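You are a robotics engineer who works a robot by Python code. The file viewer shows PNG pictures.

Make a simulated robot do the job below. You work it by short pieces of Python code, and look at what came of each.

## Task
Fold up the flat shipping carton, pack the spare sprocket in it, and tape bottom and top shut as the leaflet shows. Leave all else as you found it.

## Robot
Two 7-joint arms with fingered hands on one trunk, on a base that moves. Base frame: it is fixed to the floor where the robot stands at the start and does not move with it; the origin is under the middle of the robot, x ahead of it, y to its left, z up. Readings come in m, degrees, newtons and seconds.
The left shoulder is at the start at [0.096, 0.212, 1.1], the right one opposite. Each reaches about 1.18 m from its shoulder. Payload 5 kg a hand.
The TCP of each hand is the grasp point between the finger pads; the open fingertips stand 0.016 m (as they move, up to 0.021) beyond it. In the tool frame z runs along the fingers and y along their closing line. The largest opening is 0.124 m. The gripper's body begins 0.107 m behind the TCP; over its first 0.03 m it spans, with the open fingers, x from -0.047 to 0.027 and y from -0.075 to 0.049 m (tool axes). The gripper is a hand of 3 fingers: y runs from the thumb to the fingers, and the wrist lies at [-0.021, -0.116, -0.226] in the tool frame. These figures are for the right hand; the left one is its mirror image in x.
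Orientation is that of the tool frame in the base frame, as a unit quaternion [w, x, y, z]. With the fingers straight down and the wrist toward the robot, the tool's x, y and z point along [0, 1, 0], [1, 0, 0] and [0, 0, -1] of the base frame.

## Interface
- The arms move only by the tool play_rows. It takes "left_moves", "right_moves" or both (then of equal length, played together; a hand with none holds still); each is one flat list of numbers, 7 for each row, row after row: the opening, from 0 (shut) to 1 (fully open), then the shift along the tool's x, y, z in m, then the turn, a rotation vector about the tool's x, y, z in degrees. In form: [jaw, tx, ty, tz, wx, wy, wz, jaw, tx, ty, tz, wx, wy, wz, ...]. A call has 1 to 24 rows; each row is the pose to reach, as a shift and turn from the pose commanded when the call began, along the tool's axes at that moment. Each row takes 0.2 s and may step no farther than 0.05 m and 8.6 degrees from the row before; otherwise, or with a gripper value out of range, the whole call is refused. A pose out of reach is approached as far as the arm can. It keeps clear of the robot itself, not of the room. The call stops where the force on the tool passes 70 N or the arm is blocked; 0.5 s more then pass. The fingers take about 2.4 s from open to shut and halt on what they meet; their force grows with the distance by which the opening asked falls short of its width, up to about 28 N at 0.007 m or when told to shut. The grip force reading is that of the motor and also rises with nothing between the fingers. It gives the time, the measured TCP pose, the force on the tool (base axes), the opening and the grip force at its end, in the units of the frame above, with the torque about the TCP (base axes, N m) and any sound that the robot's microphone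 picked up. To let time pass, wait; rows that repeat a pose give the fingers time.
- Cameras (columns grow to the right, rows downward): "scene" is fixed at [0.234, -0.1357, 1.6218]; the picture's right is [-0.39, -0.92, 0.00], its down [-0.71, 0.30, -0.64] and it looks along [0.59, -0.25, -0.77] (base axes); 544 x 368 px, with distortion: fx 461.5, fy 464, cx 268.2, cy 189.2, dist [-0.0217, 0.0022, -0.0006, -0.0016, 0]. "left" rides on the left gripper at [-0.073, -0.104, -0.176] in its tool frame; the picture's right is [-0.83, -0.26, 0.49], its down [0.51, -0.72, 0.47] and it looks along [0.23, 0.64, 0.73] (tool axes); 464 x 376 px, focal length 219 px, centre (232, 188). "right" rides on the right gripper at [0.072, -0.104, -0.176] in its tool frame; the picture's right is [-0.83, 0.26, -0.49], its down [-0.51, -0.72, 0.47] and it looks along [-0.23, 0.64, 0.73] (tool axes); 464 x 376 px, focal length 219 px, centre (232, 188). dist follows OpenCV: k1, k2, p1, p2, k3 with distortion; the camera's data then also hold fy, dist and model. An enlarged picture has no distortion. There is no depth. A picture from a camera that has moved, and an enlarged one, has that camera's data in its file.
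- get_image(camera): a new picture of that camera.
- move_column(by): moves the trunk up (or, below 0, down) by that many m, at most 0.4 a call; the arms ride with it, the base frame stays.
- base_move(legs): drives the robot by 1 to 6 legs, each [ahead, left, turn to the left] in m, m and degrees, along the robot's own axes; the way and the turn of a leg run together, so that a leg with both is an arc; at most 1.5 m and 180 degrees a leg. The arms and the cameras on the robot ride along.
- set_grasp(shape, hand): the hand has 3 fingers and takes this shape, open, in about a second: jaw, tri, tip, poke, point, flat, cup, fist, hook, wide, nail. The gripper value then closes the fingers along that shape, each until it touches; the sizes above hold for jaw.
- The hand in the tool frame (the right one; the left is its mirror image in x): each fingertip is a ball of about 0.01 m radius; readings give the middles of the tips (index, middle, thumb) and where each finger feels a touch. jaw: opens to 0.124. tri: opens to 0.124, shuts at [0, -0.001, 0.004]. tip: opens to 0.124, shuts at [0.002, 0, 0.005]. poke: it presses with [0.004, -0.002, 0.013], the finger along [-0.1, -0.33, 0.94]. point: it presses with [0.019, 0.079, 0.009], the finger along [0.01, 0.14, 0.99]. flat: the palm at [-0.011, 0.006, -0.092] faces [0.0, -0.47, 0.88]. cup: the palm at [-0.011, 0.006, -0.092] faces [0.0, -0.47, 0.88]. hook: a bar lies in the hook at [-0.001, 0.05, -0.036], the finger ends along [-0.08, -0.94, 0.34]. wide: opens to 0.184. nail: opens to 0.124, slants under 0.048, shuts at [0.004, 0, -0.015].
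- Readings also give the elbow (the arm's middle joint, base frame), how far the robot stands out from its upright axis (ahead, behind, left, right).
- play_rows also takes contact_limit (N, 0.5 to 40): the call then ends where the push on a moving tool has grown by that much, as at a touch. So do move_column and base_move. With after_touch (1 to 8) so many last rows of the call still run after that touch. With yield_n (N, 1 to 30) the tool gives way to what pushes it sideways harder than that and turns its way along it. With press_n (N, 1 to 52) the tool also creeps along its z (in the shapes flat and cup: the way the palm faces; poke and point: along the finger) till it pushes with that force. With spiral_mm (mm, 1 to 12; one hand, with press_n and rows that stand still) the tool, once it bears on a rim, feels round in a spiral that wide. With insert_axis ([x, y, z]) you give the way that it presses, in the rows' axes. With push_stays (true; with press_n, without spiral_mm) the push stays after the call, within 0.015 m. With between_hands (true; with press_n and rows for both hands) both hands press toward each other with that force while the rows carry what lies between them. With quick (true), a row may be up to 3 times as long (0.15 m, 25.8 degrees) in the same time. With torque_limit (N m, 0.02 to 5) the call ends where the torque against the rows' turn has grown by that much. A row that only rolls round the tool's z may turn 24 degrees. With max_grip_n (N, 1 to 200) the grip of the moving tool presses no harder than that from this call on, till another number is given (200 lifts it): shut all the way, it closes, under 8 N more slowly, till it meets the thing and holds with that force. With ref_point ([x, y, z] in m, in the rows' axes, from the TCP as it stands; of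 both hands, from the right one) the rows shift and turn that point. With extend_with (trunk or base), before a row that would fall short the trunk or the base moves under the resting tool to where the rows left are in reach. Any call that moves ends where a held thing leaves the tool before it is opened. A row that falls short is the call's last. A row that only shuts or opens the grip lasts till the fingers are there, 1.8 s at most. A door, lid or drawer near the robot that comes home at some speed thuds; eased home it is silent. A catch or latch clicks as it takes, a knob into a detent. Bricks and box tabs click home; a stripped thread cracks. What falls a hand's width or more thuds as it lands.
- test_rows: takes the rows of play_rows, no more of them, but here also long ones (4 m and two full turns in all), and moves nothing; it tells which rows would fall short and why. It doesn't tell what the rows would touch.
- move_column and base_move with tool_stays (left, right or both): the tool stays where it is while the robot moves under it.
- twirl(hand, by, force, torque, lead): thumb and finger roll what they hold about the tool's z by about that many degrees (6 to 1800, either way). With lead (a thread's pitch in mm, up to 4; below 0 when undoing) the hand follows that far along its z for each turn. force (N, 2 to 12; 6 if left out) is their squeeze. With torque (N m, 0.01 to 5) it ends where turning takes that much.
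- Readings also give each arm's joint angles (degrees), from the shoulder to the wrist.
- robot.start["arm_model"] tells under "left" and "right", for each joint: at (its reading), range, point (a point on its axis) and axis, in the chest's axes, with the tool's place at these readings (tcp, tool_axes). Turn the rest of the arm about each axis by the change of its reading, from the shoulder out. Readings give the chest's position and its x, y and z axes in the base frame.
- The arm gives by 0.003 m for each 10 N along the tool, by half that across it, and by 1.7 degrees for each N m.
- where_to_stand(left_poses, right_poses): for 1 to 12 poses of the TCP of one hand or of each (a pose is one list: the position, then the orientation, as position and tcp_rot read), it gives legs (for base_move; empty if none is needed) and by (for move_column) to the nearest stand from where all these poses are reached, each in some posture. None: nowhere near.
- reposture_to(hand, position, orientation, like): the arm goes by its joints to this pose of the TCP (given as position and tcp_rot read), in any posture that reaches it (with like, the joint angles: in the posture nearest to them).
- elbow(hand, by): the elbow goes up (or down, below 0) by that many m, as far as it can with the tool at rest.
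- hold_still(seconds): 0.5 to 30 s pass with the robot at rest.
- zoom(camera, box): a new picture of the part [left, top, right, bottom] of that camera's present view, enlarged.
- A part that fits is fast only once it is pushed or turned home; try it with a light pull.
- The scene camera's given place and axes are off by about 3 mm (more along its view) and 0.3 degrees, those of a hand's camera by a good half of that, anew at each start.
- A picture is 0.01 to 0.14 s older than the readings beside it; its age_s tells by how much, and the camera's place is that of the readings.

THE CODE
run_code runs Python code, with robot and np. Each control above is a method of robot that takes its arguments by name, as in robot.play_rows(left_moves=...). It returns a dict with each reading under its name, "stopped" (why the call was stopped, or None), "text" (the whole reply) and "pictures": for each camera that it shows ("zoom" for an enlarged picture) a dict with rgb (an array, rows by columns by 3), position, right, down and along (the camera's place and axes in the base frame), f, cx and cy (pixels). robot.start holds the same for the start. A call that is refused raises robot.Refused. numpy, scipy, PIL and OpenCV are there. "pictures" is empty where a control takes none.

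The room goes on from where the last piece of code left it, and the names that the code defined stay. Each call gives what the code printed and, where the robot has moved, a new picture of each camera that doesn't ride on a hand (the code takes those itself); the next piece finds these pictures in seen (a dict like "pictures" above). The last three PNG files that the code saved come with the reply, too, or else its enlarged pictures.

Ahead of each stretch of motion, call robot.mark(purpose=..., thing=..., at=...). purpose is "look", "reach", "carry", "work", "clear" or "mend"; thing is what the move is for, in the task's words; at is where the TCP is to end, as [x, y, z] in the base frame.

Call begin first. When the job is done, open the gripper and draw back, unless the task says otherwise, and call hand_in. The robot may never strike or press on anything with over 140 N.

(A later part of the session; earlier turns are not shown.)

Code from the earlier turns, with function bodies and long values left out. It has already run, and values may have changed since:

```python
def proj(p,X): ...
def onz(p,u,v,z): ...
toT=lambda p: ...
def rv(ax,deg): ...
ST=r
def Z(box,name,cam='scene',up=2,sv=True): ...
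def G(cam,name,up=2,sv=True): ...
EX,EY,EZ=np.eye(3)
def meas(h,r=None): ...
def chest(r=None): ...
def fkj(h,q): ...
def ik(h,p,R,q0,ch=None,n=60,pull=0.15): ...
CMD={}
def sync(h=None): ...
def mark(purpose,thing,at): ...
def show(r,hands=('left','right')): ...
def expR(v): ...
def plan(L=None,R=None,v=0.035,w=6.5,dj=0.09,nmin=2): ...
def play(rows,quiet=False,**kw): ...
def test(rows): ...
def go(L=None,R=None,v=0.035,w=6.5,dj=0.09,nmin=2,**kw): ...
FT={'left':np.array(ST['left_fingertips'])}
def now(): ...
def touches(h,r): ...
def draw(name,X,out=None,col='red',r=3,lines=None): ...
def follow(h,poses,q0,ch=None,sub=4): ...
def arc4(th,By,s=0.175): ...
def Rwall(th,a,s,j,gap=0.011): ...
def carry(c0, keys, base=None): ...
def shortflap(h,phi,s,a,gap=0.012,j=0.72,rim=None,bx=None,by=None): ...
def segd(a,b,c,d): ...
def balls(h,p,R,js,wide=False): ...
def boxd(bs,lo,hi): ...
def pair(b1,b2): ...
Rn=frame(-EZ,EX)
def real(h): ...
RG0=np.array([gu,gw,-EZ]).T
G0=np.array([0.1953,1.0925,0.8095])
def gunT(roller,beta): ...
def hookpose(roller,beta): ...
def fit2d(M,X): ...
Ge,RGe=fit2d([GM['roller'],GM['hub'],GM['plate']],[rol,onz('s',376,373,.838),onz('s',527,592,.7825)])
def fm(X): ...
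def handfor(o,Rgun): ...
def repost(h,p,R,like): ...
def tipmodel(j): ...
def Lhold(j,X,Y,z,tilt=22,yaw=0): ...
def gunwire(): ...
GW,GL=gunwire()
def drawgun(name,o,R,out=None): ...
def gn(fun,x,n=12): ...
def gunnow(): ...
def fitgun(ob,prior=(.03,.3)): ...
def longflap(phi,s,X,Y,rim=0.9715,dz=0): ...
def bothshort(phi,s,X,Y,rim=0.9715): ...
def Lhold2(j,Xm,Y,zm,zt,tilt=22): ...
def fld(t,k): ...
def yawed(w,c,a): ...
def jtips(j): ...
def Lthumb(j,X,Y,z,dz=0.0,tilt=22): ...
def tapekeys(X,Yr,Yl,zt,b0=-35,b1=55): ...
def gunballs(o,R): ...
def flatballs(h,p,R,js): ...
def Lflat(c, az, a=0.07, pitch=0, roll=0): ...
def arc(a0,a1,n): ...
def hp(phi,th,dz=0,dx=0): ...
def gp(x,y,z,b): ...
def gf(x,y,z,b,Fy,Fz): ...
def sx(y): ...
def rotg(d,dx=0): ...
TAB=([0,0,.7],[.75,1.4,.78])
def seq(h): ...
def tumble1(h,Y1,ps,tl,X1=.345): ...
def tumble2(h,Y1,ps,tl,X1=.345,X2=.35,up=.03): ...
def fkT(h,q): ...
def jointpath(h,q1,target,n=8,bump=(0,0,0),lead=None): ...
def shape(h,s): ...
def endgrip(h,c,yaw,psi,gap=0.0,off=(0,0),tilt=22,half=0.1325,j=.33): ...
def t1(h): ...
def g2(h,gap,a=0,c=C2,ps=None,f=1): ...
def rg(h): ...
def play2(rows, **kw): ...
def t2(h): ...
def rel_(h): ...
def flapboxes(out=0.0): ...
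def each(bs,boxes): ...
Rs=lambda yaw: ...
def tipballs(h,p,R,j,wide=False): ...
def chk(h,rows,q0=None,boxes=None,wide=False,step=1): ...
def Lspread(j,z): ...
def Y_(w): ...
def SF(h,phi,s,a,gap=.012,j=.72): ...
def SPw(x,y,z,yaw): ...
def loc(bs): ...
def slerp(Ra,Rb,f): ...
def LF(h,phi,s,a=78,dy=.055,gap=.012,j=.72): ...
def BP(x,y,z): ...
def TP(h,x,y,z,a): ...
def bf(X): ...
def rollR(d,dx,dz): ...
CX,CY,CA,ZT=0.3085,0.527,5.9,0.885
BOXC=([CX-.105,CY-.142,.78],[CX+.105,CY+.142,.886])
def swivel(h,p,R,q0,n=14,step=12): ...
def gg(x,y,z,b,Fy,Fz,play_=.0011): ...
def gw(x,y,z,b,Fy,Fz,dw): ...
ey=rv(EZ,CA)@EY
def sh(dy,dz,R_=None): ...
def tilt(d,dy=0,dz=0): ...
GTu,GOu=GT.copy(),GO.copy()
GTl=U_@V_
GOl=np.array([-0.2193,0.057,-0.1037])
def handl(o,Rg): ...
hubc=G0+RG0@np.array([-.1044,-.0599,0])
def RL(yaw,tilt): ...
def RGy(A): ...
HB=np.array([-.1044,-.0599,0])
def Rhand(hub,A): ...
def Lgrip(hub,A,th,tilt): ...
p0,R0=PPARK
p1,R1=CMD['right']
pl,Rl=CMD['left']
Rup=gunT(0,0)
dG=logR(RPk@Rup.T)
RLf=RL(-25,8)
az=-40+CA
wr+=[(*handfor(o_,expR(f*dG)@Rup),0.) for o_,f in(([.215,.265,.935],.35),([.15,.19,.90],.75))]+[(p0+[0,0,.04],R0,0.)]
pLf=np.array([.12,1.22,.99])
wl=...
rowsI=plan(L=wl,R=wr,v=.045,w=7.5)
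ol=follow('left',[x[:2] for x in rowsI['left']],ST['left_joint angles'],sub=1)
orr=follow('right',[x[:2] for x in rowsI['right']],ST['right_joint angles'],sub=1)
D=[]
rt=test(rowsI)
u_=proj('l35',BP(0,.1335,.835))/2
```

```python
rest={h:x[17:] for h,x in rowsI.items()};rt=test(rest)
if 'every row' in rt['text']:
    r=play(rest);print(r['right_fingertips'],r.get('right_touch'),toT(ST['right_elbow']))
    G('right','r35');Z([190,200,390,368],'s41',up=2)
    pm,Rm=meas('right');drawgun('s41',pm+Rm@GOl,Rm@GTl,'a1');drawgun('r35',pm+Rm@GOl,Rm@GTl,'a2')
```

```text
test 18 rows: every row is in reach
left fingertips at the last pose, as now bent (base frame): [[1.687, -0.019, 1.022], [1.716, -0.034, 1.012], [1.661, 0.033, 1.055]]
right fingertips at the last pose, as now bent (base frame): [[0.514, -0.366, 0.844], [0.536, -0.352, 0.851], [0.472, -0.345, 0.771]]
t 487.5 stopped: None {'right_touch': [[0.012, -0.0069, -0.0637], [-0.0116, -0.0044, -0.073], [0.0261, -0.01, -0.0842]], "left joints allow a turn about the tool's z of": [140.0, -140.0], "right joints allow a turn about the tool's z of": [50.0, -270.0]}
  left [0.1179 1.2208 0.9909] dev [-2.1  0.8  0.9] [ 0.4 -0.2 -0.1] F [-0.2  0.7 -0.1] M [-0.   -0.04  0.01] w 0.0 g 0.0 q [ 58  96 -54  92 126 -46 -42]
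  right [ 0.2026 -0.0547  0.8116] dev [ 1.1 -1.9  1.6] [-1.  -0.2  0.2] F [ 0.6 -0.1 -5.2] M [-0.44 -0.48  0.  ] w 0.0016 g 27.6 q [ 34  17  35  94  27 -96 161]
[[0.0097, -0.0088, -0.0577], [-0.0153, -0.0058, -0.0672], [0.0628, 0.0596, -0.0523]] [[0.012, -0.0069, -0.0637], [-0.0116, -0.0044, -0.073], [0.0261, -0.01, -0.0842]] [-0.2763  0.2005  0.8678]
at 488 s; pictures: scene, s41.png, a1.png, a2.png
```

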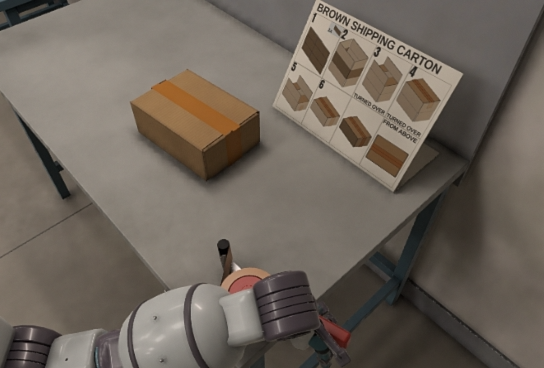

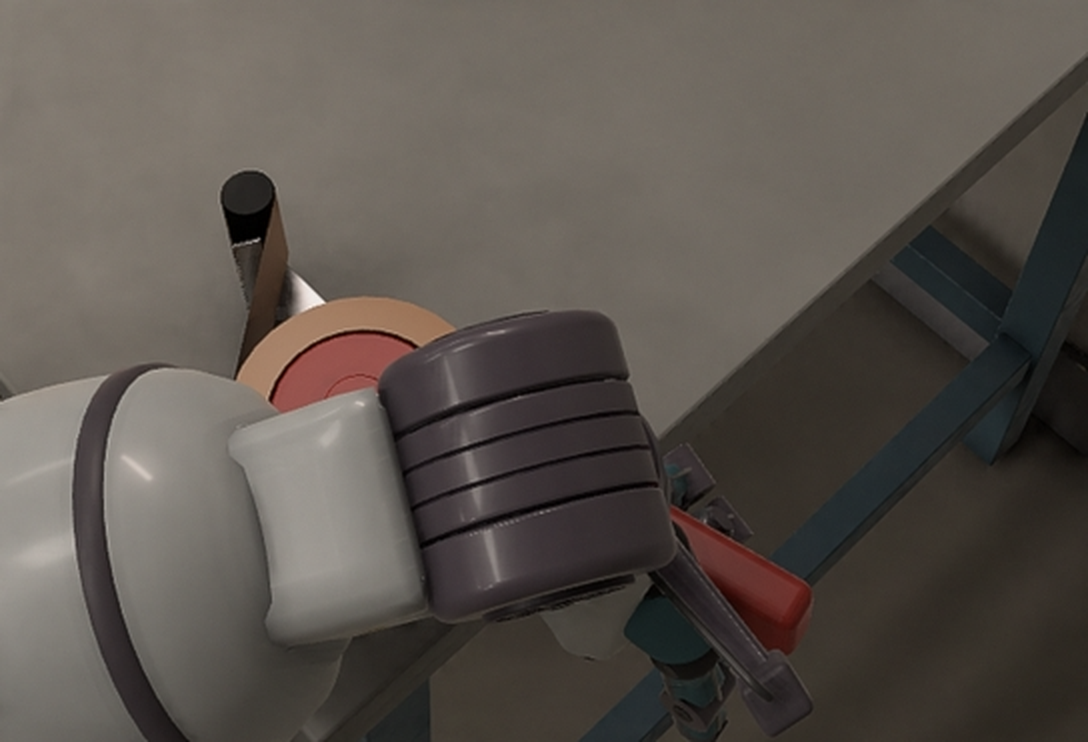

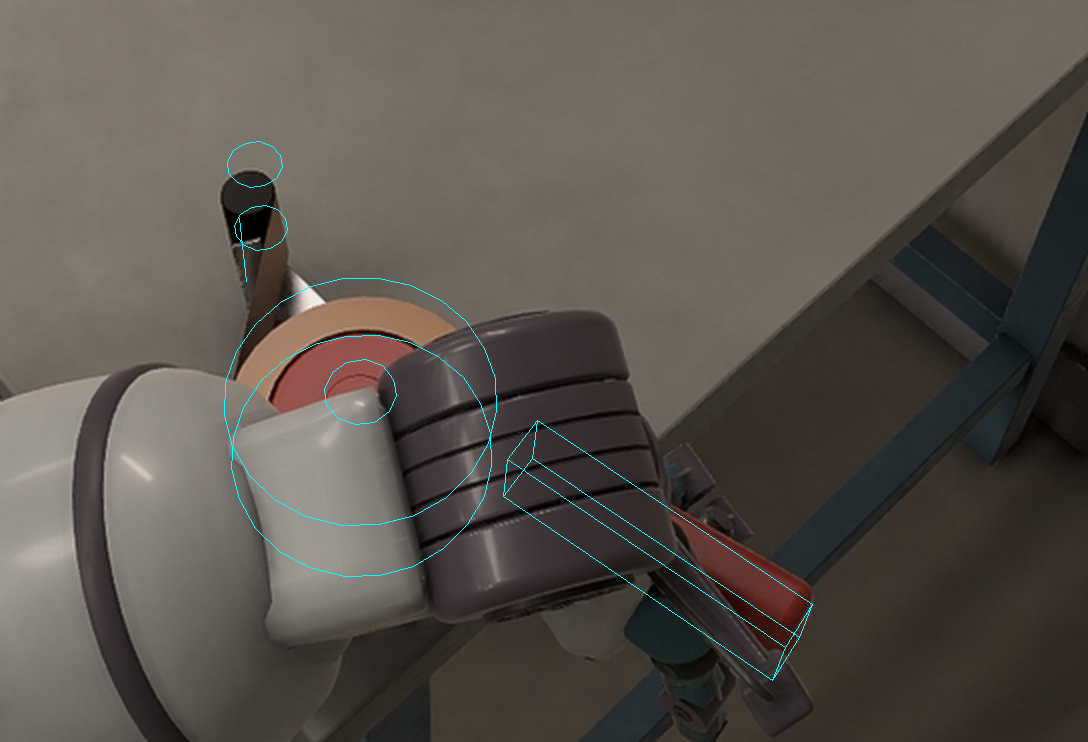

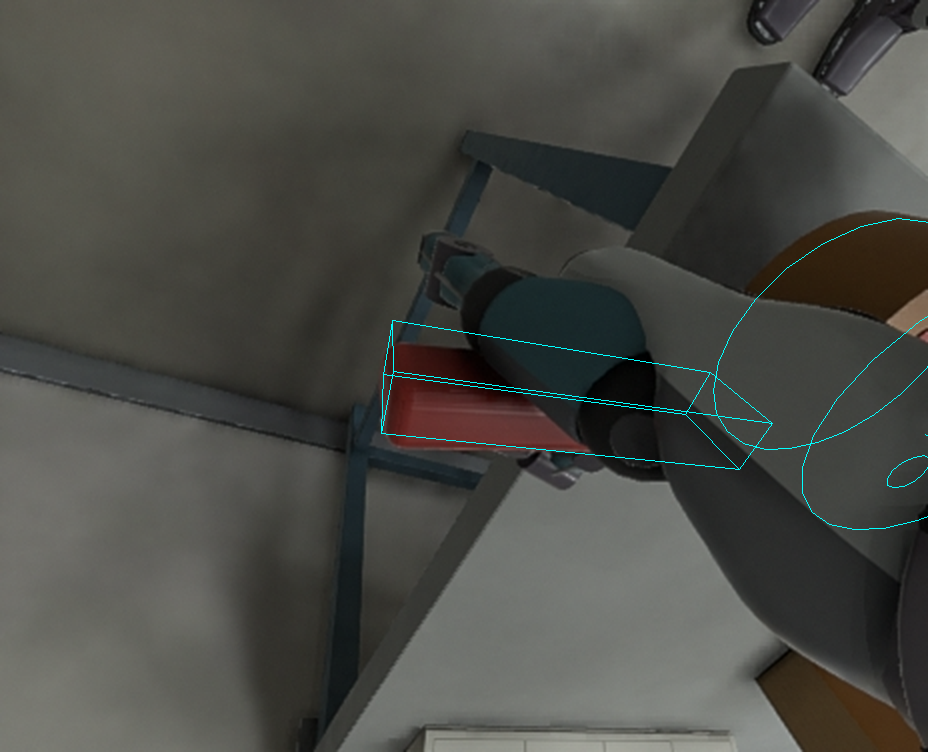

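```python
mark('carry','tape gun',p0)
r=go(R=[(p0+[0,.002,.012],R0,0.),(p0+[0,.003,.0],R0,0.)],v=.01);print(r.get('right_touch'))
Z([190,200,390,368],'s41',up=2);G('right','r35')
def RRg(az,tilt=0): return rv(EZ,az)@rv(EY,tilt)@Rn
hubP=np.array([.088,.065,.815])
for th in (45,60,75,90):
    for nm,hb,A in(('pick',hubP,103),('mid',np.array([.09,.5,.86]),98),('home',hubc+[0,0,.005],100.4)):
        q,e,m,js=ik('right',hb,RRg(A-th),[50,20,-30,90,30,-60,0],n=100);print(th,nm,q.round(0),'e%.3f m%d'%(e,m),js[3].round(2),int(1000*boxd(balls('right',hb,RRg(A-th),js),*BOXC)))
```

```text
t 489.1 stopped: None {'right_touch': [[0.0123, -0.0071, -0.0637], [-0.0129, -0.0038, -0.0734], [0.0255, -0.0106, -0.0852]], "right joints allow a turn about the tool's z of": [70.0, -310.0]}
  right [ 0.2023 -0.0506  0.7721] dev [ 0.9 -0.8  2.1] [0.5 0.5 0.1] F [-0.8 -0.6 -1. ] M [ 0.26 -0.21 -0.01] w 0.0016 g 27.8 q [ 34  16  35  90  27 -93 159]
[[0.0123, -0.0071, -0.0637], [-0.0129, -0.0038, -0.0734], [0.0255, -0.0106, -0.0852]]
45 pick [ 17.  67.  -7.  98.  97. -61. -59.] e0.000 m46 [-0.39 -0.08  1.11] 276
45 mid [ 54.  47. -54. 124.  50. -64.   9.] e0.000 m19 [-0.2   0.03  1.03] 64
45 home [ 78.  -7. -84.  76.  40. -57.  29.] e0.000 m16 [-0.    0.44  1.06] 135
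60 pick [  9.  67.  -1. 102.  88. -53. -42.] e0.000 m41 [-0.42 -0.08  1.11] 280
60 mid [ 52.  46. -54. 127.  37. -69.  27.] e0.000 m16 [-0.21  0.03  1.01] 57
60 home [ 78.  -8. -85.  77.  30. -64.  48.] e0.000 m14 [-0.01  0.45  1.05] 147
75 pick [  4.  67.   2. 107.  76. -46. -19.] e0.000 m36 [-0.43 -0.08  1.12] 286
75 mid [ 52.  44. -56. 129.  26. -77.  44.] e0.000 m14 [-0.2   0.05  1.  ] 51
75 home [ 78. -10. -87.  76.  24. -73.  64.] e0.000 m12 [-0.01  0.47  1.05] 160
90 pick [  1.  64.   5. 111.  59. -48.   4.] e0.000 m32 [-0.45 -0.07  1.1 ] 295
90 mid [ 50.  39. -55. 130.  17. -88.  56.] e0.000 m13 [-0.21  0.08  0.97] 48
90 home [ 78. -14. -88.  74.  21. -81.  78.] e0.000 m9 [-0.02  0.5   1.06] 175
at 489 s; pictures: scene, s41.png, r35.png
```

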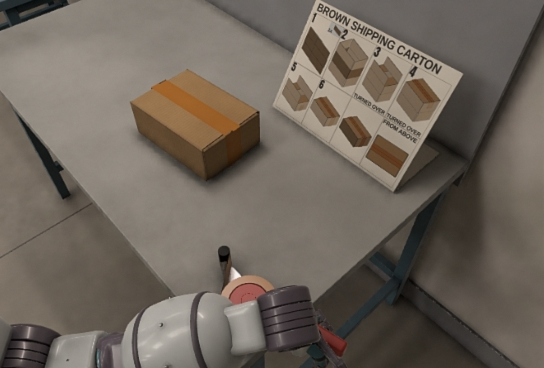

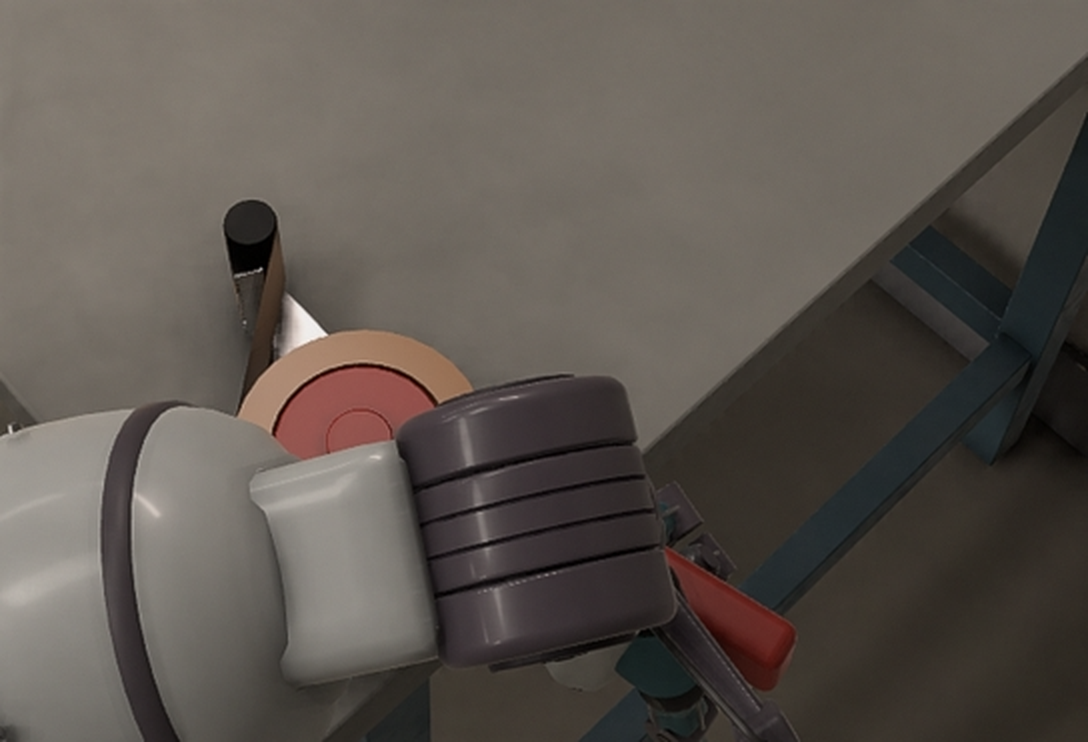

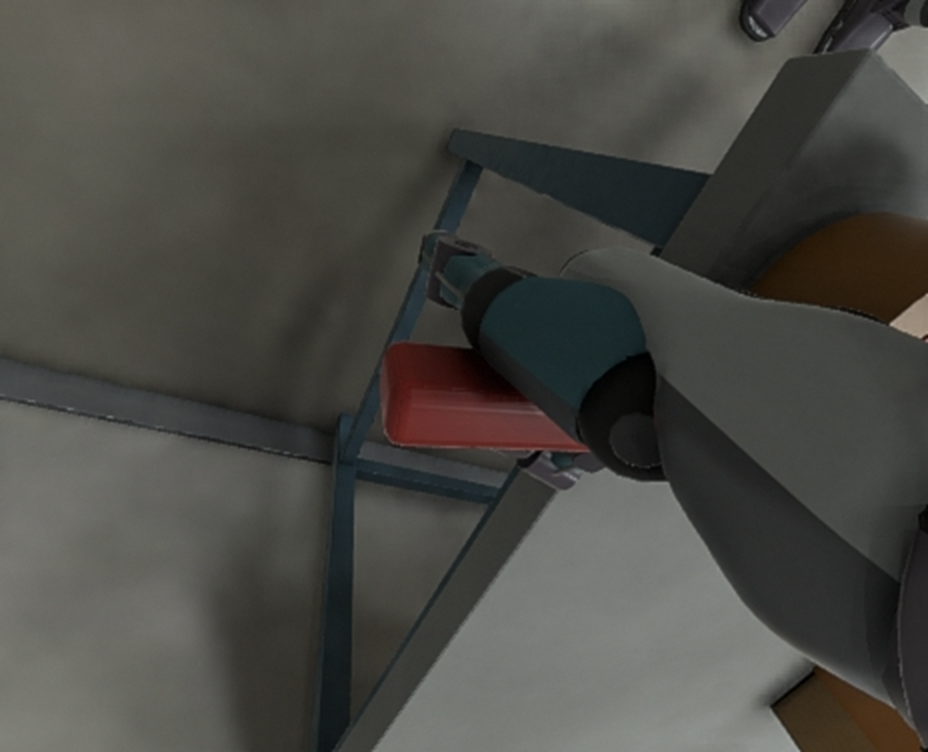

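```python
pc,Rc=CMD['right'];wv=RGe[:,1]
mark('clear','tape gun',pc-.09*wv+[0,-.012,.13])
r=play({'right':[(pc,Rc,1.0)]});print(r.get('right_touch'))
r=play2(plan(R=[(pc-.03*wv+[0,0,-.002],Rc,1.),(pc-.075*wv+[0,-.005,.002],Rc,1.),(pc-.092*wv+[0,-.012,.05],Rc,1.),(pc-.09*wv+[0,-.014,.13],Rc,1.)],v=.028))
Z([190,200,390,368],'s42',up=2)
```

```text
t 490.2 stopped: None {'left_mean force': [-0.16, 0.07, 0.14], 'right_mean force': [-0.51, 0.18, -0.75], "right joints allow a turn about the tool's z of": [70.0, -310.0]}
  right [ 0.2023 -0.0508  0.7722] dev [ 0.8 -1.   2.2] [-0.5  0.   0.2] F [-0.6 -0.7 -0.2] M [0.   0.01 0.05] w 0.0401 g 0.1 q [ 33  15  35  90  26 -92 159]
None
t 492.3 stopped: None {"right joints allow a turn about the tool's z of": [20.0, -360.0]}
  right [ 0.1172 -0.0827  0.9023] dev [ 4.1 -1.6  2.3] [-0.5  0.   0.2] F [-0.1 -0.3 -0.8] M [ 0.03 -0.   -0.01] w 0.0399 g 0.1 q [  30   21   42  106   34 -109  163]
at 492 s; pictures: scene, s42.png
```

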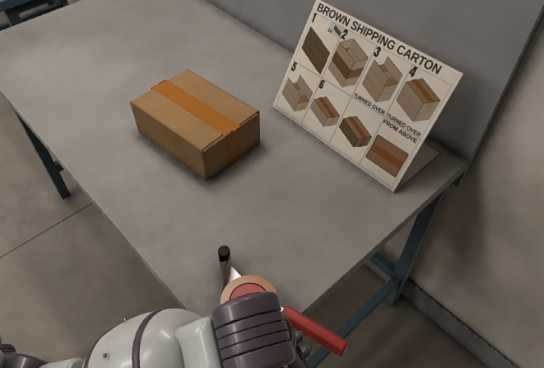

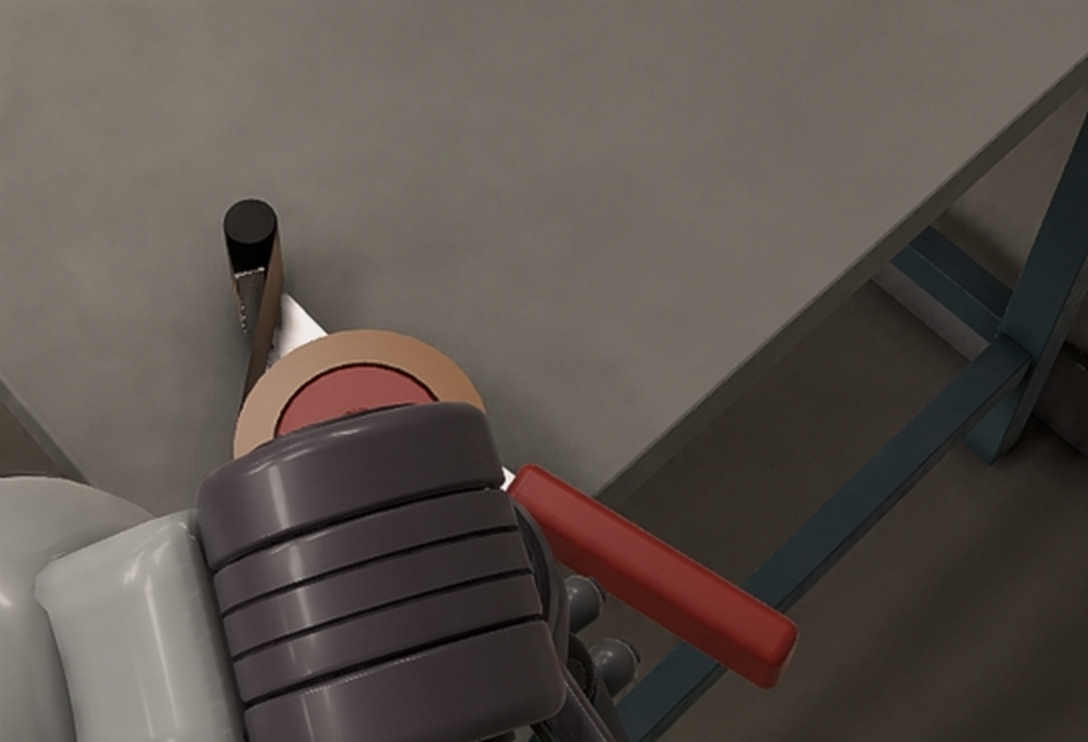

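```python
rim=np.array([onz('s42',u,v,.834) for u,v in((234,445),(245,398),(290,350),(368,329),(440,353),(478,395))])[:,:2]
A_=np.c_[2*rim,np.ones(len(rim))];s_=np.linalg.lstsq(A_,(rim**2).sum(1),rcond=None)[0];print('roll',s_[:2],np.sqrt(s_[2]+s_[:2]@s_[:2]))
rol=onz('s42',250,221,.836);print('roller',rol,'handle',onz('s42',524,467,.823),onz('s42',793,625,.823))
AG=np.degrees(np.arctan2(*(rol[:2]-s_[:2])[[1,0]]))+np.degrees(np.arctan2(.0599,.1044));print('heading',AG)
TH=70;hubP=np.r_[s_[:2],0.8145];tR=(hubP+[0,0,.075],RRg(AG-TH))
sync('right');qR=ik('right',*tR,[15,55,0,105,75,-50,-20],pull=0)[0];print(qR)
jp=jointpath('right',qR,tR,10);print([w_[0].round(3).tolist() for w_ in jp])
p_0=CMD['right'][0]
ws=[(p_0+(tR[0]-p_0)*f+[0,0,h],w_[1],1.) for w_,f,h in zip(jp,[.02,.06,.12,.2,.3,.42,.56,.72,.88,1],[.015,.028,.036,.04,.04,.038,.034,.027,.016,0])]
rowsJ=plan(R=ws,v=.045,w=8.3);print(len(rowsJ['right']))
GUNBOX=([.03,.01,.78],[.142,.122,.839]);HAND=([.10,-.12,.79],[.17,.015,.825])
o1,b1=chk('right',rowsJ['right'],step=3,boxes=dict(gun=GUNBOX,handle=HAND,tab=TAB));rt=test(rowsJ)
```

```text
roll [0.0827 0.0642] 0.05352973726207039
roller [0.1164 0.1796 0.836 ] handle [0.129  0.0132 0.823 ] [ 0.1609 -0.1088  0.823 ]
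heading 103.58990241528464
[  1.8521  66.9567  12.6779 110.4428  81.8929 -56.5675 -25.2189]
[[0.135, -0.075, 0.928], [0.146, -0.058, 0.948], [0.15, -0.035, 0.959], [0.147, -0.011, 0.962], [0.139, 0.012, 0.959], [0.127, 0.03, 0.95], [0.114, 0.044, 0.937], [0.102, 0.053, 0.922], [0.091, 0.06, 0.906], [0.083, 0.064, 0.89]]
29
[ 0.117 -0.083  0.904] [  28.   23.   40.  106.   37. -107.  164.] e0.000 m8 elb0.88 gun 49 handle 5 tab 69
[ 0.117 -0.08   0.917] [ 18.  33.  36. 107.  49. -95. 151.] e0.000 m20 elb0.92 gun 69 handle 14 tab 87
[ 0.115 -0.074  0.93 ] [  7.  44.  33. 107.  58. -82. 133.] e0.000 m33 elb0.98 gun 89 handle 25 tab 108
[ 0.113 -0.064  0.937] [  0.  52.  32. 106.  65. -72. 112.] e0.000 m38 elb1.03 gun 103 handle 37 tab 125
[ 0.11  -0.051  0.94 ] [ -4.  58.  31. 105.  70. -65.  89.] e0.000 m39 elb1.07 gun 107 handle 49 tab 133
[ 0.106 -0.035  0.938] [ -6.  62.  29. 104.  75. -60.  65.] e0.000 m39 elb1.10 gun 99 handle 59 tab 132
[ 0.101 -0.014  0.933] [ -5.  65.  26. 105.  78. -58.  42.] e0.000 m39 elb1.12 gun 82 handle 67 tab 124
[0.095 0.011 0.925] [ -4.  67.  23. 106.  81. -56.  20.] e0.000 m37 elb1.13 gun 63 handle 70 tab 116
[0.088 0.041 0.911] [ -2.  69.  18. 109.  82. -55.  -2.] e0.000 m35 elb1.14 gun 54 handle 69 tab 110
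[0.083 0.063 0.892] [ -0.  70.  12. 110.  84. -53. -23.] e0.000 m33 elb1.15 gun 36 handle 83 tab 95
[0.083 0.064 0.89 ] [  0.  70.  12. 110.  84. -53. -25.] e0.000 m33 elb1.15 gun 34 handle 85 tab 93
test 29 rows: right hand would fall short: row 19, 20, 21, 22, 23, 24 (row 19: joint 6, 7 at its end (1 is at the shoulder); short by 0.005 m and 174.0 degrees; another posture of the arm reaches the last pose; with extend_with the robot looks for a place from which the rows are in reach)
right fingertips at the last pose, as now bent (base frame): [[0.651, -0.269, 0.909], [0.639, -0.292, 0.902], [0.695, -0.239, 0.94]]
at 492 s; pictures: scene
```

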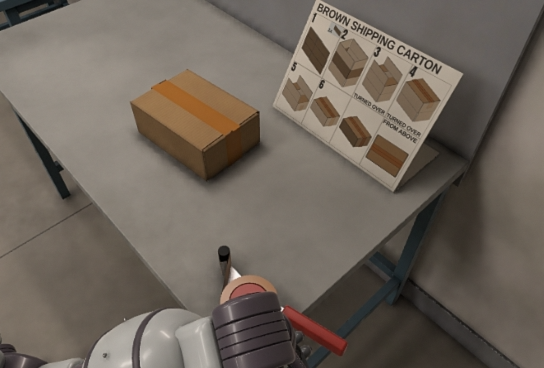

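```python
h1={'right':rowsJ['right'][:14]};h2={'right':rowsJ['right'][14:]};rt=test(h1)
mark('reach','tape gun',hubP)
if 'every row' in rt['text']:
    r=play(h1);r=shape('right','jaw');rt=test(h2)
    if 'every row' in rt['text']: r=play(h2)
G('right','r36');Z([190,200,390,368],'s43',up=2);print(toT(ST['right_elbow']))
t_=np.arange(24)*np.pi/12;draw('r36',np.c_[hubP[0]+.0535*np.cos(t_),hubP[1]+.0535*np.sin(t_),np.full(24,.834)],r=2)
```

```text
test 14 rows: every row is in reach
right fingertips at the last pose, as now bent (base frame): [[0.48, -0.347, 0.935], [0.474, -0.332, 0.913], [0.462, -0.391, 0.975]]
t 495.5 stopped: None {"right joints allow a turn about the tool's z of": [120.0, -220.0]}
  right [ 0.1078 -0.0458  0.9389] dev [-0.9  0.4 -0.4] [-0.3  0.   0.1] F [-0.3  0.5 -0.3] M [ 0.03 -0.01  0.01] w 0.0399 g 0.1 q [ 13  40  35 105  58 -85  71]
test 15 rows: every row is in reach
right fingertips at the last pose, as now bent (base frame): [[0.672, -0.289, 0.885], [0.656, -0.306, 0.885], [0.56, -0.207, 0.885]]
t 499.9 stopped: None {"right joints allow a turn about the tool's z of": [110.0, -170.0]}
  right [0.0793 0.0661 0.8912] dev [-3.4  1.9  1.7] [ 0.1 -0.1  0. ] F [ 1.1 -0.3 -0.5] M [0.   0.   0.05] w 0.1216 g 0.1 q [  9  54  18 111  74 -71 -29]
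[-0.4397 -0.0323  1.0312]
at 500 s; pictures: scene, s43.png, r36.png
```

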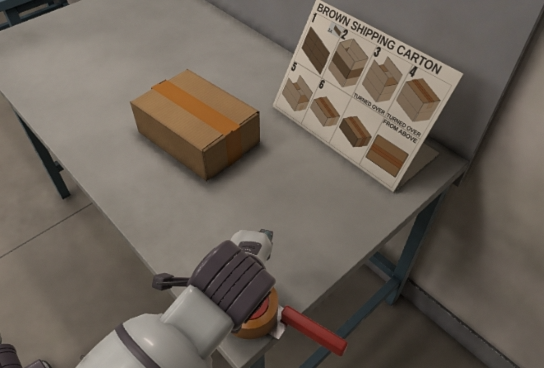

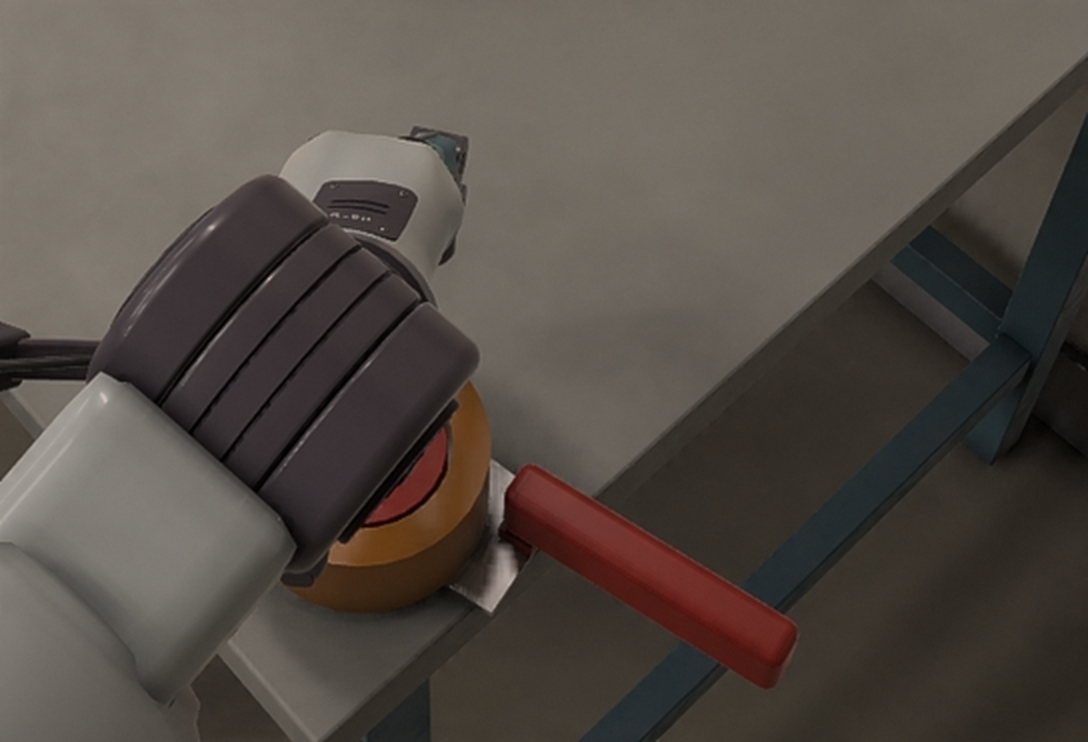

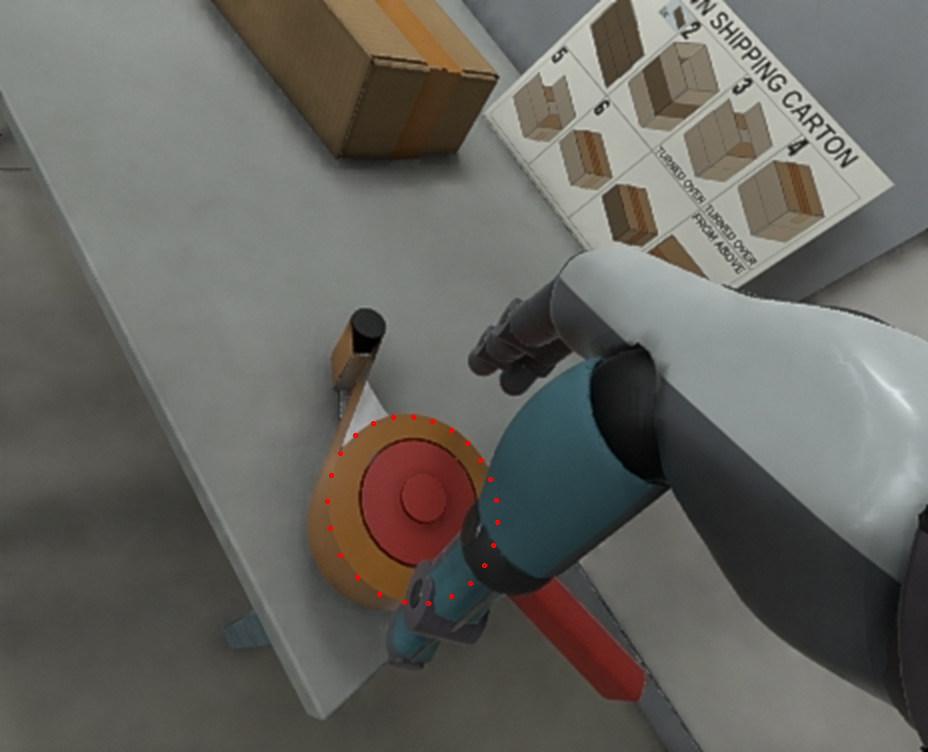

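```python
sync('right');Rg2=tR[1];pg2=hubP-Rg2@[-.0035,-.0005,0]
r=go(R=[(pg2+[0,0,.04],Rg2,1.)],v=.02)
r=go(R=[(pg2,Rg2,1.)],v=.008,contact_limit=4)
if r['stopped'] is None:
    r=play({'right':[(CMD['right'][0],CMD['right'][1],0.)]*2});print(touches('right',r))
    PG=meas('right')
    mark('carry','tape gun',hubc+[0,0,.005])
    r=go(R=[(pg2+[0,0,.025],Rg2,0.)],v=.012);print(touches('right',r))
G('right','r37');Z([190,200,390,368],'s44',up=2)
```

```text
t 501.2 stopped: None {"right joints allow a turn about the tool's z of": [290.0, -170.0]}
  right [0.0822 0.0662 0.8523] dev [ 1.  -1.3 -2.2] [ 0.1 -0.1  0. ] F [ 0.3 -0.2  0.1] M [0.   0.04 0.01] w 0.1216 g 0.2 q [  9  51  15 108  72 -69 -31]
t 503.6 stopped: None {'right_touch': [None, None, [0.004, -0.0539, -0.022]], "right joints allow a turn about the tool's z of": [290.0, -170.0]}
  right [0.0813 0.0664 0.812 ] dev [ 0.1 -1.  -2.5] [0.1 0.  0. ] F [-1.3 -0.5  0.8] M [-0.03  0.03 -0.02] w 0.1165 g 0.0 q [  8  50  13 106  71 -66 -34]
t 504.8 stopped: None {'left_mean force': [-0.26, 0.11, 0.24], 'right_mean force': [-0.06, 0.22, 0.68], 'right_touch': [None, [-0.0123, 0.0513, 0.0063], [0.0022, -0.0532, -0.022]], "right joints allow a turn about the tool's z of": [290.0, -170.0]}
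  right [0.0818 0.0666 0.8119] dev [ 0.6 -0.8 -2.6] [ 0.1 -0.1  0. ] F [ 0.8  1.2 -0.3] M [-0.02  0.02 -0.01] w 0.1076 g 18.7 q [  8  50  13 106  71 -66 -34]
[None, [0.1313, 0.0848, 0.8057], [0.0362, 0.0389, 0.8338]]
t 506.0 stopped: None {'right_touch': [[0.0094, 0.0521, -0.0221], [-0.013, 0.0533, 0.0049], [0.0021, -0.0519, -0.0217]], "right joints allow a turn about the tool's z of": [290.0, -170.0]}
  right [0.0818 0.0649 0.8366] dev [ 0.6 -2.5 -2.9] [ 0.1 -0.1  0. ] F [ 0.6  0.5 -3.6] M [ 0.04  0.07 -0.01] w 0.1025 g 28.0 q [  9  51  14 108  72 -68 -32]
[[0.12, 0.1015, 0.8588], [0.1334, 0.0836, 0.8318], [0.0374, 0.0379, 0.8582]]
at 506 s; pictures: scene, r37.png, s44.png
```

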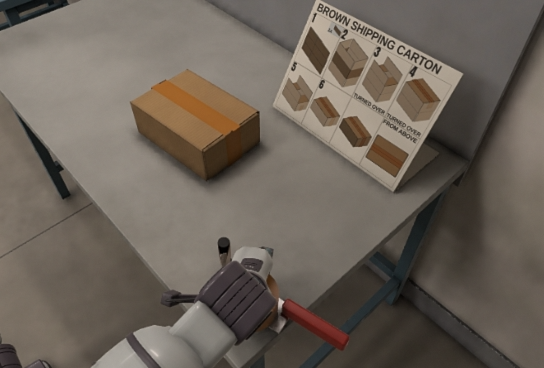

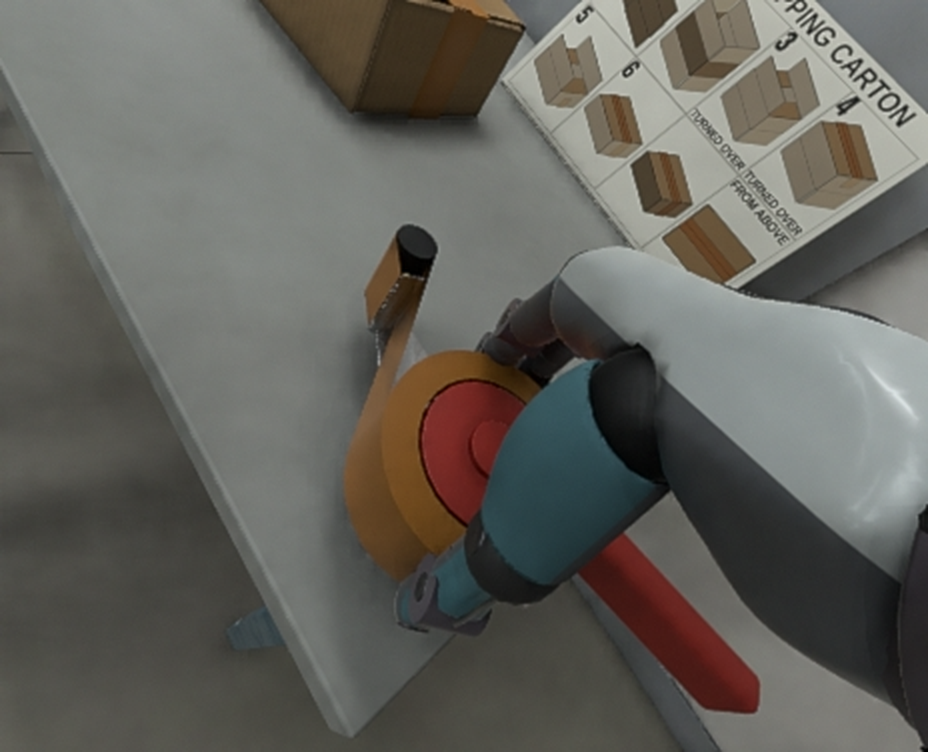

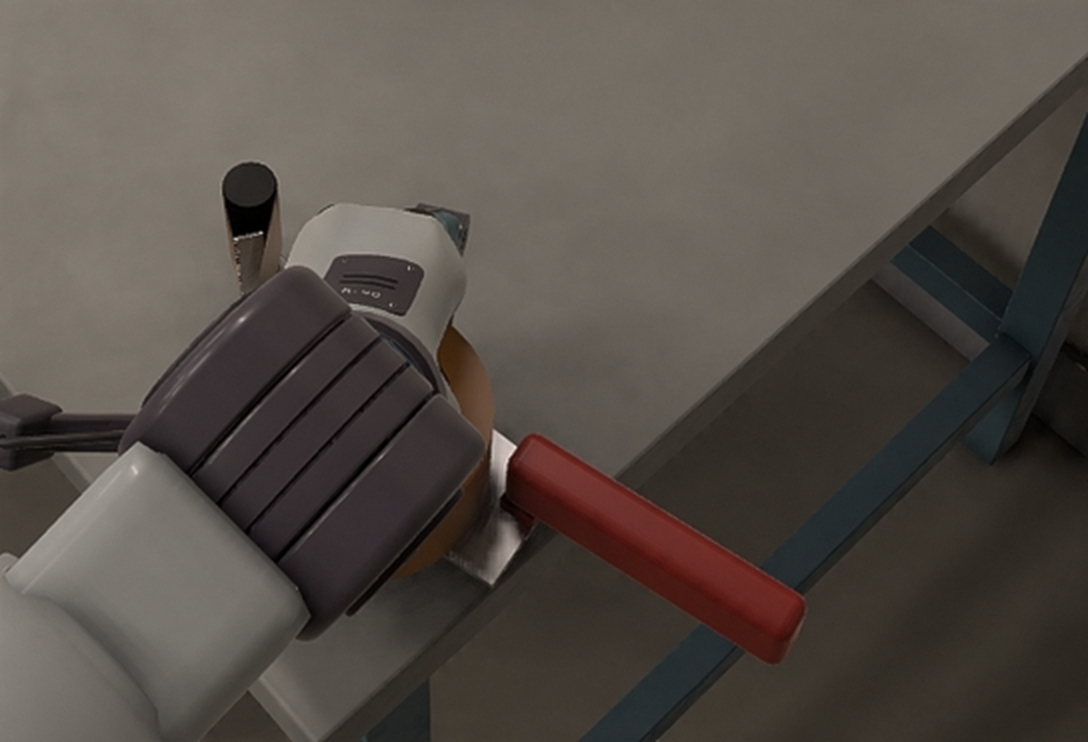

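```python
HOg=np.array([-.0035,0.0005,0])
def HG(x,y,z,A): R_=RRg(A-TH);p_=np.array([x,y,z])-R_@HOg;return (p_,R_,0.)
A0=np.degrees(np.arctan2(RG0[1,0],RG0[0,0]));print(A0)
ws=[HG(.088,.16,.852,102),HG(.092,.36,.856,100),HG(.092,.60,.856,99),HG(.11,.80,.854,99.5),HG(.148,.945,.845,A0),HG(hubc[0],hubc[1],.828,A0)]
rowsK=plan(R=ws,v=.04,w=6);print(len(rowsK['right']))
BOXT=([.2,.385,.78],[.42,.665,.886])
o1,b1=chk('right',rowsK['right'],step=3,boxes=dict(box=BOXT,tab=TAB))
c_,C_=chest();bl=flatballs('left',*meas('left'),fkj('left',ST['left_joint angles'])[2]@C_.T+c_)
out=[]
for x in rowsK['right'][::2]:
    A=np.degrees(np.arctan2(x[1][1,1],x[1][0,1]))+TH;Rg_=RGy(A);o=x[0]+x[1]@HOg-Rg_@HB;g=[(v,0) for v in GW@Rg_.T+o];out.append((int(1000*boxd(g,*BOXT)),int(1000*pair(g[::3],bl))))
print(out,pair(b1[-1],bl));rt=test(rowsK)
```

```text
100.42783708602185
25
[0.082 0.077 0.841] [  5.  62.   8. 109.  77. -56. -26.] e0.000 m34 elb1.08 box 272 tab 45
[0.086 0.187 0.853] [ 13.  62.  -4. 119.  63. -56.  -6.] e0.000 m24 elb1.07 box 168 tab 56
[0.089 0.308 0.856] [ 25.  55. -20. 126.  48. -64.  10.] e0.000 m17 elb1.02 box 69 tab 59
[0.09  0.429 0.856] [ 37.  45. -35. 129.  35. -73.  22.] e0.000 m15 elb0.97 box 50 tab 59
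[0.09  0.55  0.856] [ 47.  35. -51. 127.  25. -80.  33.] e0.000 m17 elb0.95 box 50 tab 59
[0.093 0.67  0.856] [ 57.  23. -64. 120.  20. -84.  43.] e0.000 m23 elb0.95 box 51 tab 59
[0.106 0.791 0.854] [ 66.  12. -74. 109.  20. -83.  52.] e0.000 m31 elb0.98 box 128 tab 58
[0.135 0.909 0.849] [ 75.  -1. -81.  92.  23. -78.  57.] e0.000 m22 elb1.03 box 165 tab 53
[0.153 0.982 0.828] [ 78. -10. -86.  78.  26. -71.  58.] e0.000 m13 elb1.06 box 160 tab 31
[(199, 824), (135, 779), (73, 735), (56, 694), (53, 649), (53, 577), (44, 501), (40, 425), (34, 350), (23, 278), (22, 210), (95, 158), (130, 154)] 0.15433559301720265
test 25 rows: every row is in reach
right fingertips at the last pose, as now bent (base frame): [[1.549, -0.05, 0.818], [1.533, -0.067, 0.818], [1.451, 0.022, 0.82]]
at 506 s; pictures: scene
```

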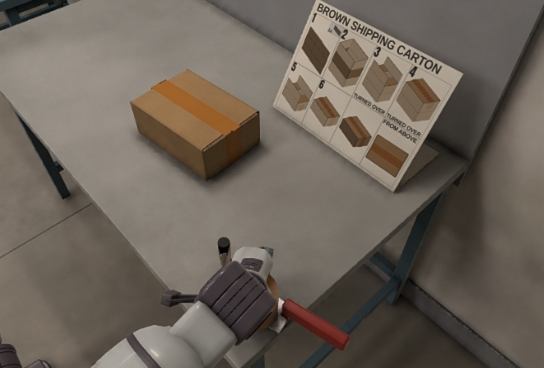

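```python
ws=[HG(.088,.16,.852,102),HG(.09,.36,.856,99),HG(.09,.60,.856,97),HG(.097,.82,.854,97),HG(.135,.945,.845,99),HG(hubc[0],hubc[1],.828,A0)]
rowsK=plan(R=ws,v=.04,w=6);out=[]
for x in rowsK['right']:
    A=np.degrees(np.arctan2(x[1][1,1],x[1][0,1]))+TH;Rg_=RGy(A);o=x[0]+x[1]@HOg-Rg_@HB;out.append(int(1000*boxd([(v,0) for v in GW@Rg_.T+o],*BOXT)))
print(min(out),len(out))
mark('carry','tape gun',hubc+[0,0,.003])
r=play(rowsK);print(touches('right',r),toT(ST['right_elbow']))
G('right','r38');G('left','l38');drawgun('l38',G0+[0,0,.016],RG0,'a1');drawgun('r38',G0+[0,0,.016],RG0,'a2')
```

```text
39 25
t 512.1 stopped: None {'right_touch': [[0.0094, 0.0529, -0.0205], [-0.014, 0.0512, 0.0047], [0.0002, -0.0526, -0.0225]], "right joints allow a turn about the tool's z of": [50.0, -100.0]}
  right [0.156  0.9803 0.8241] dev [ 2.9 -1.5 -3.9] [-0.2 -0.  -0.1] F [ 1.   0.1 -3.4] M [0.06 0.06 0.  ] w 0.1026 g 27.9 q [ 75 -10 -82  77  22 -72  55]
[[0.1969, 1.0152, 0.8445], [0.2072, 0.994, 0.8194], [0.1105, 0.954, 0.8467]] [-0.024   0.4733  1.0363]
at 512 s; pictures: scene, l38.png, a1.png, a2.png
```

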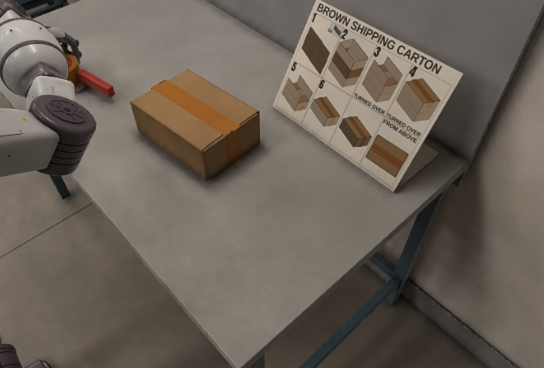

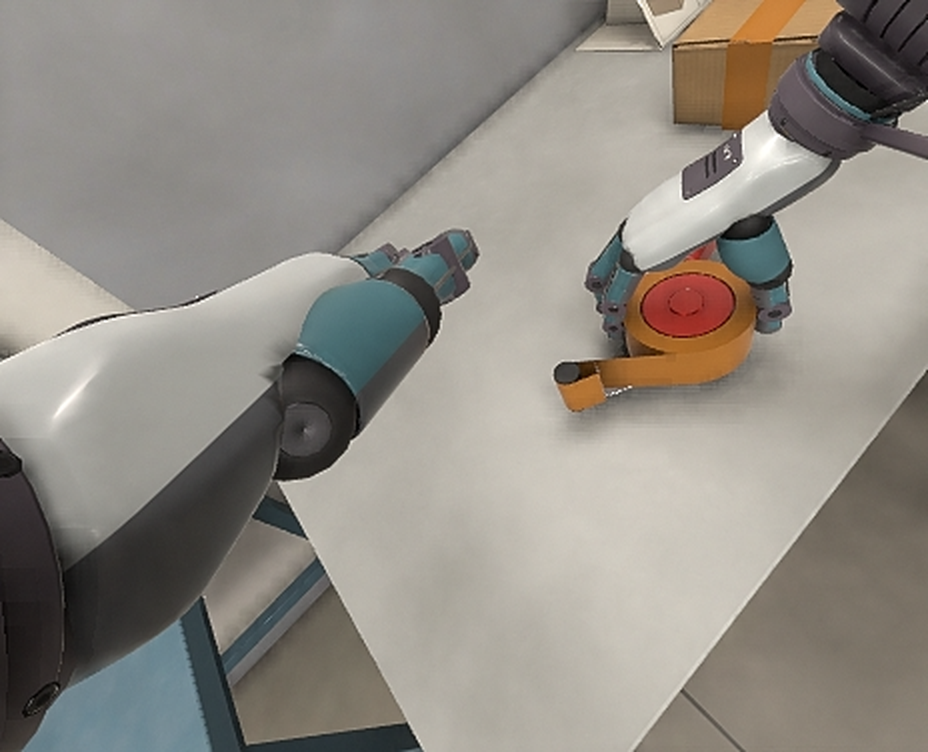

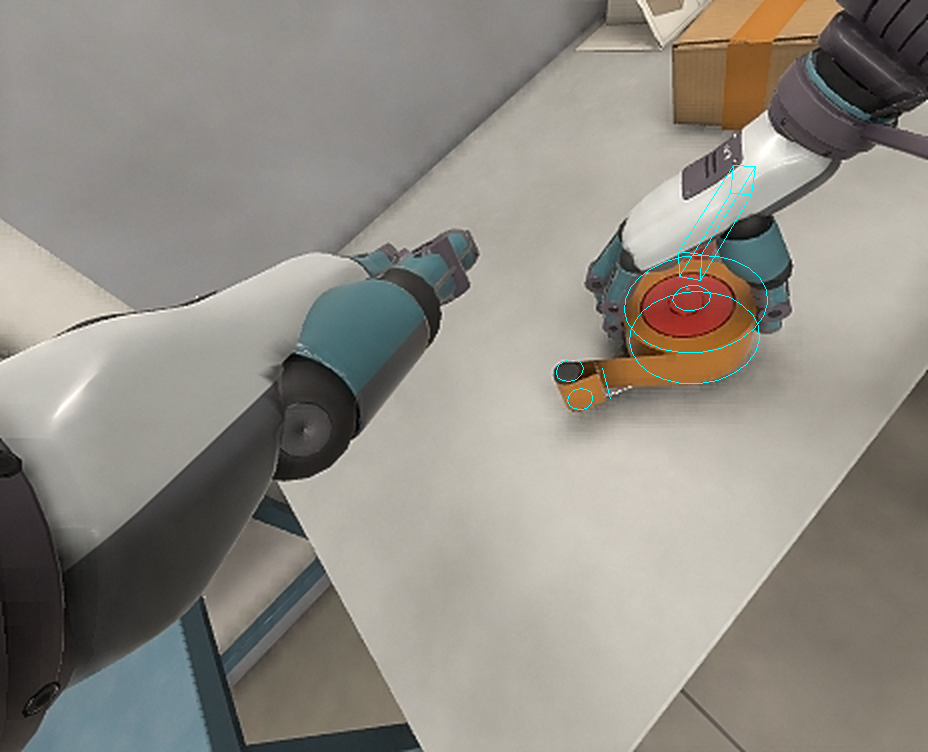

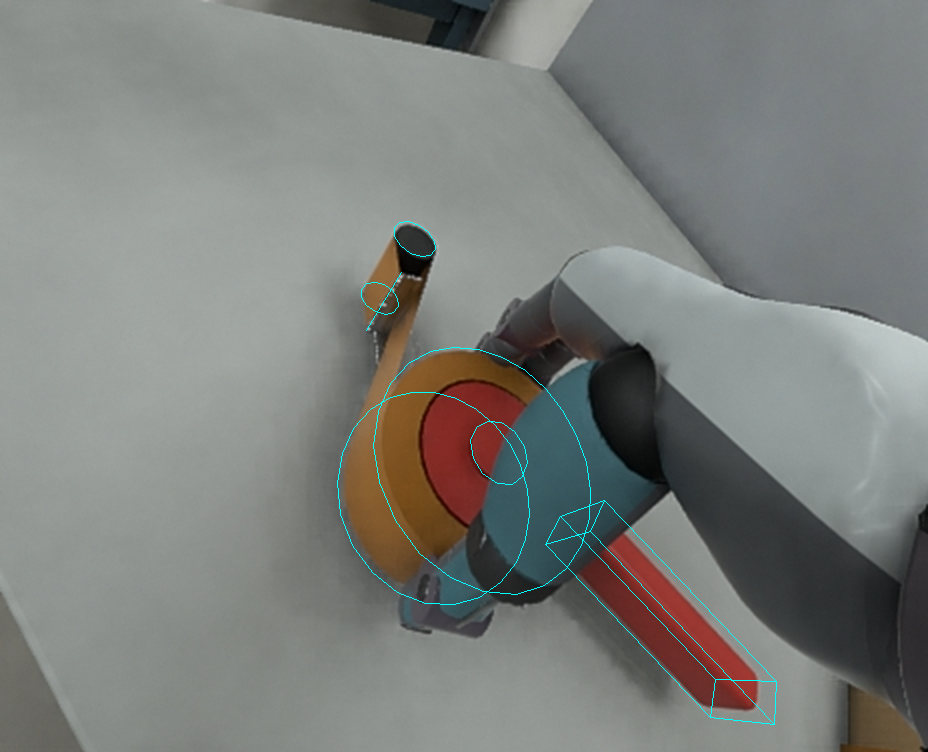

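```python
pc,Rc=CMD['right']
r=go(R=[(pc+[-.001,0,-.016],Rc,0.)],v=.005,contact_limit=3.5)
pc,Rc=CMD['right'];yv=Rc[:,1]
end=(np.array([.07,.72,1.03]),RRg(28))
mark('clear','tape gun',end[0])
r=play2({'right':[(pc,Rc,1.0)]});print(touches('right',r))
r=play2(plan(R=[(pc-.003*yv+[0,0,.012],Rc,1.),(pc-.003*yv+[0,0,.06],Rc,1.),(pc+[-.025,-.07,.145],Rc,1.),(*end,1.)],v=.035))
r=shape('left','jaw');show(r)
G('left','l39');G('right','r39');drawgun('l39',G0,RG0,'l39');G('scene','s45')
```

```text
t 513.6 stopped: stopped in row 5 (right hand): the force on the tool changed by as much as was asked; the commanded pose now lies on the row's line, as far along as the tool got {'right_touch': [[0.0085, 0.0534, -0.0214], [-0.0137, 0.0515, 0.0054], [0.0022, -0.052, -0.0229]], "right joints allow a turn about the tool's z of": [50.0, -100.0], 'stopped in row 5 (right hand)': "the force on the tool changed by as much as was asked; the commanded pose now lies on the row's line, as far along as the tool got"}
  right [0.1557 0.9802 0.8133] dev [0. 0. 0.] [0. 0. 0.] F [ 0.3  1.1 -3.1] M [-0.07 -0.09  0.01] w 0.1026 g 28.3 q [ 77 -10 -85  76  24 -70  58]
t 515.5 stopped: None {'left_mean force': [-0.03, -0.24, 0.14], 'right_mean force': [0.12, 0.0, -0.36], "right joints allow a turn about the tool's z of": [50.0, -100.0]}
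  right [0.1556 0.9802 0.8132] dev [-0.1  0.  -0.1] [0.2 0.  0. ] F [-0.6 -0.4 -0.7] M [-0.02  0.05 -0.01] w 0.1155 g 0.1 q [ 77 -10 -85  76  24 -70  58]
[]
t 518.6 stopped: None {"right joints allow a turn about the tool's z of": [130.0, -240.0]}
  right [0.0708 0.7196 1.0294] dev [ 0.8 -0.4 -0.6] [ 0.2  0.1 -0.1] F [0.9 0.  0.3] M [ 0.    0.   -0.01] w 0.1152 g 0.0 q [ 93  21 -81 126  43 -90  70]
t 519.5 stopped: None {}
  left [0.1176 1.221  0.9908] dev [-2.4  1.   0.8] [ 0.5 -0.2 -0.1] F [-0.4 -0.4  0.9] M [-0.03 -0.01  0.02] w 0.1172 g 0.1 q [ 58  96 -54  92 126 -46 -42]
  right [0.0707 0.7194 1.0295] dev [ 0.7 -0.6 -0.5] [ 0.2  0.2 -0.1] F [ 0.1 -0.   0.1] M [ 0.03 -0.01  0.  ] w 0.1152 g 0.1 q [ 93  21 -81 126  43 -90  70]
at 521 s; pictures: scene, r39.png, l39.png, s45.png
```

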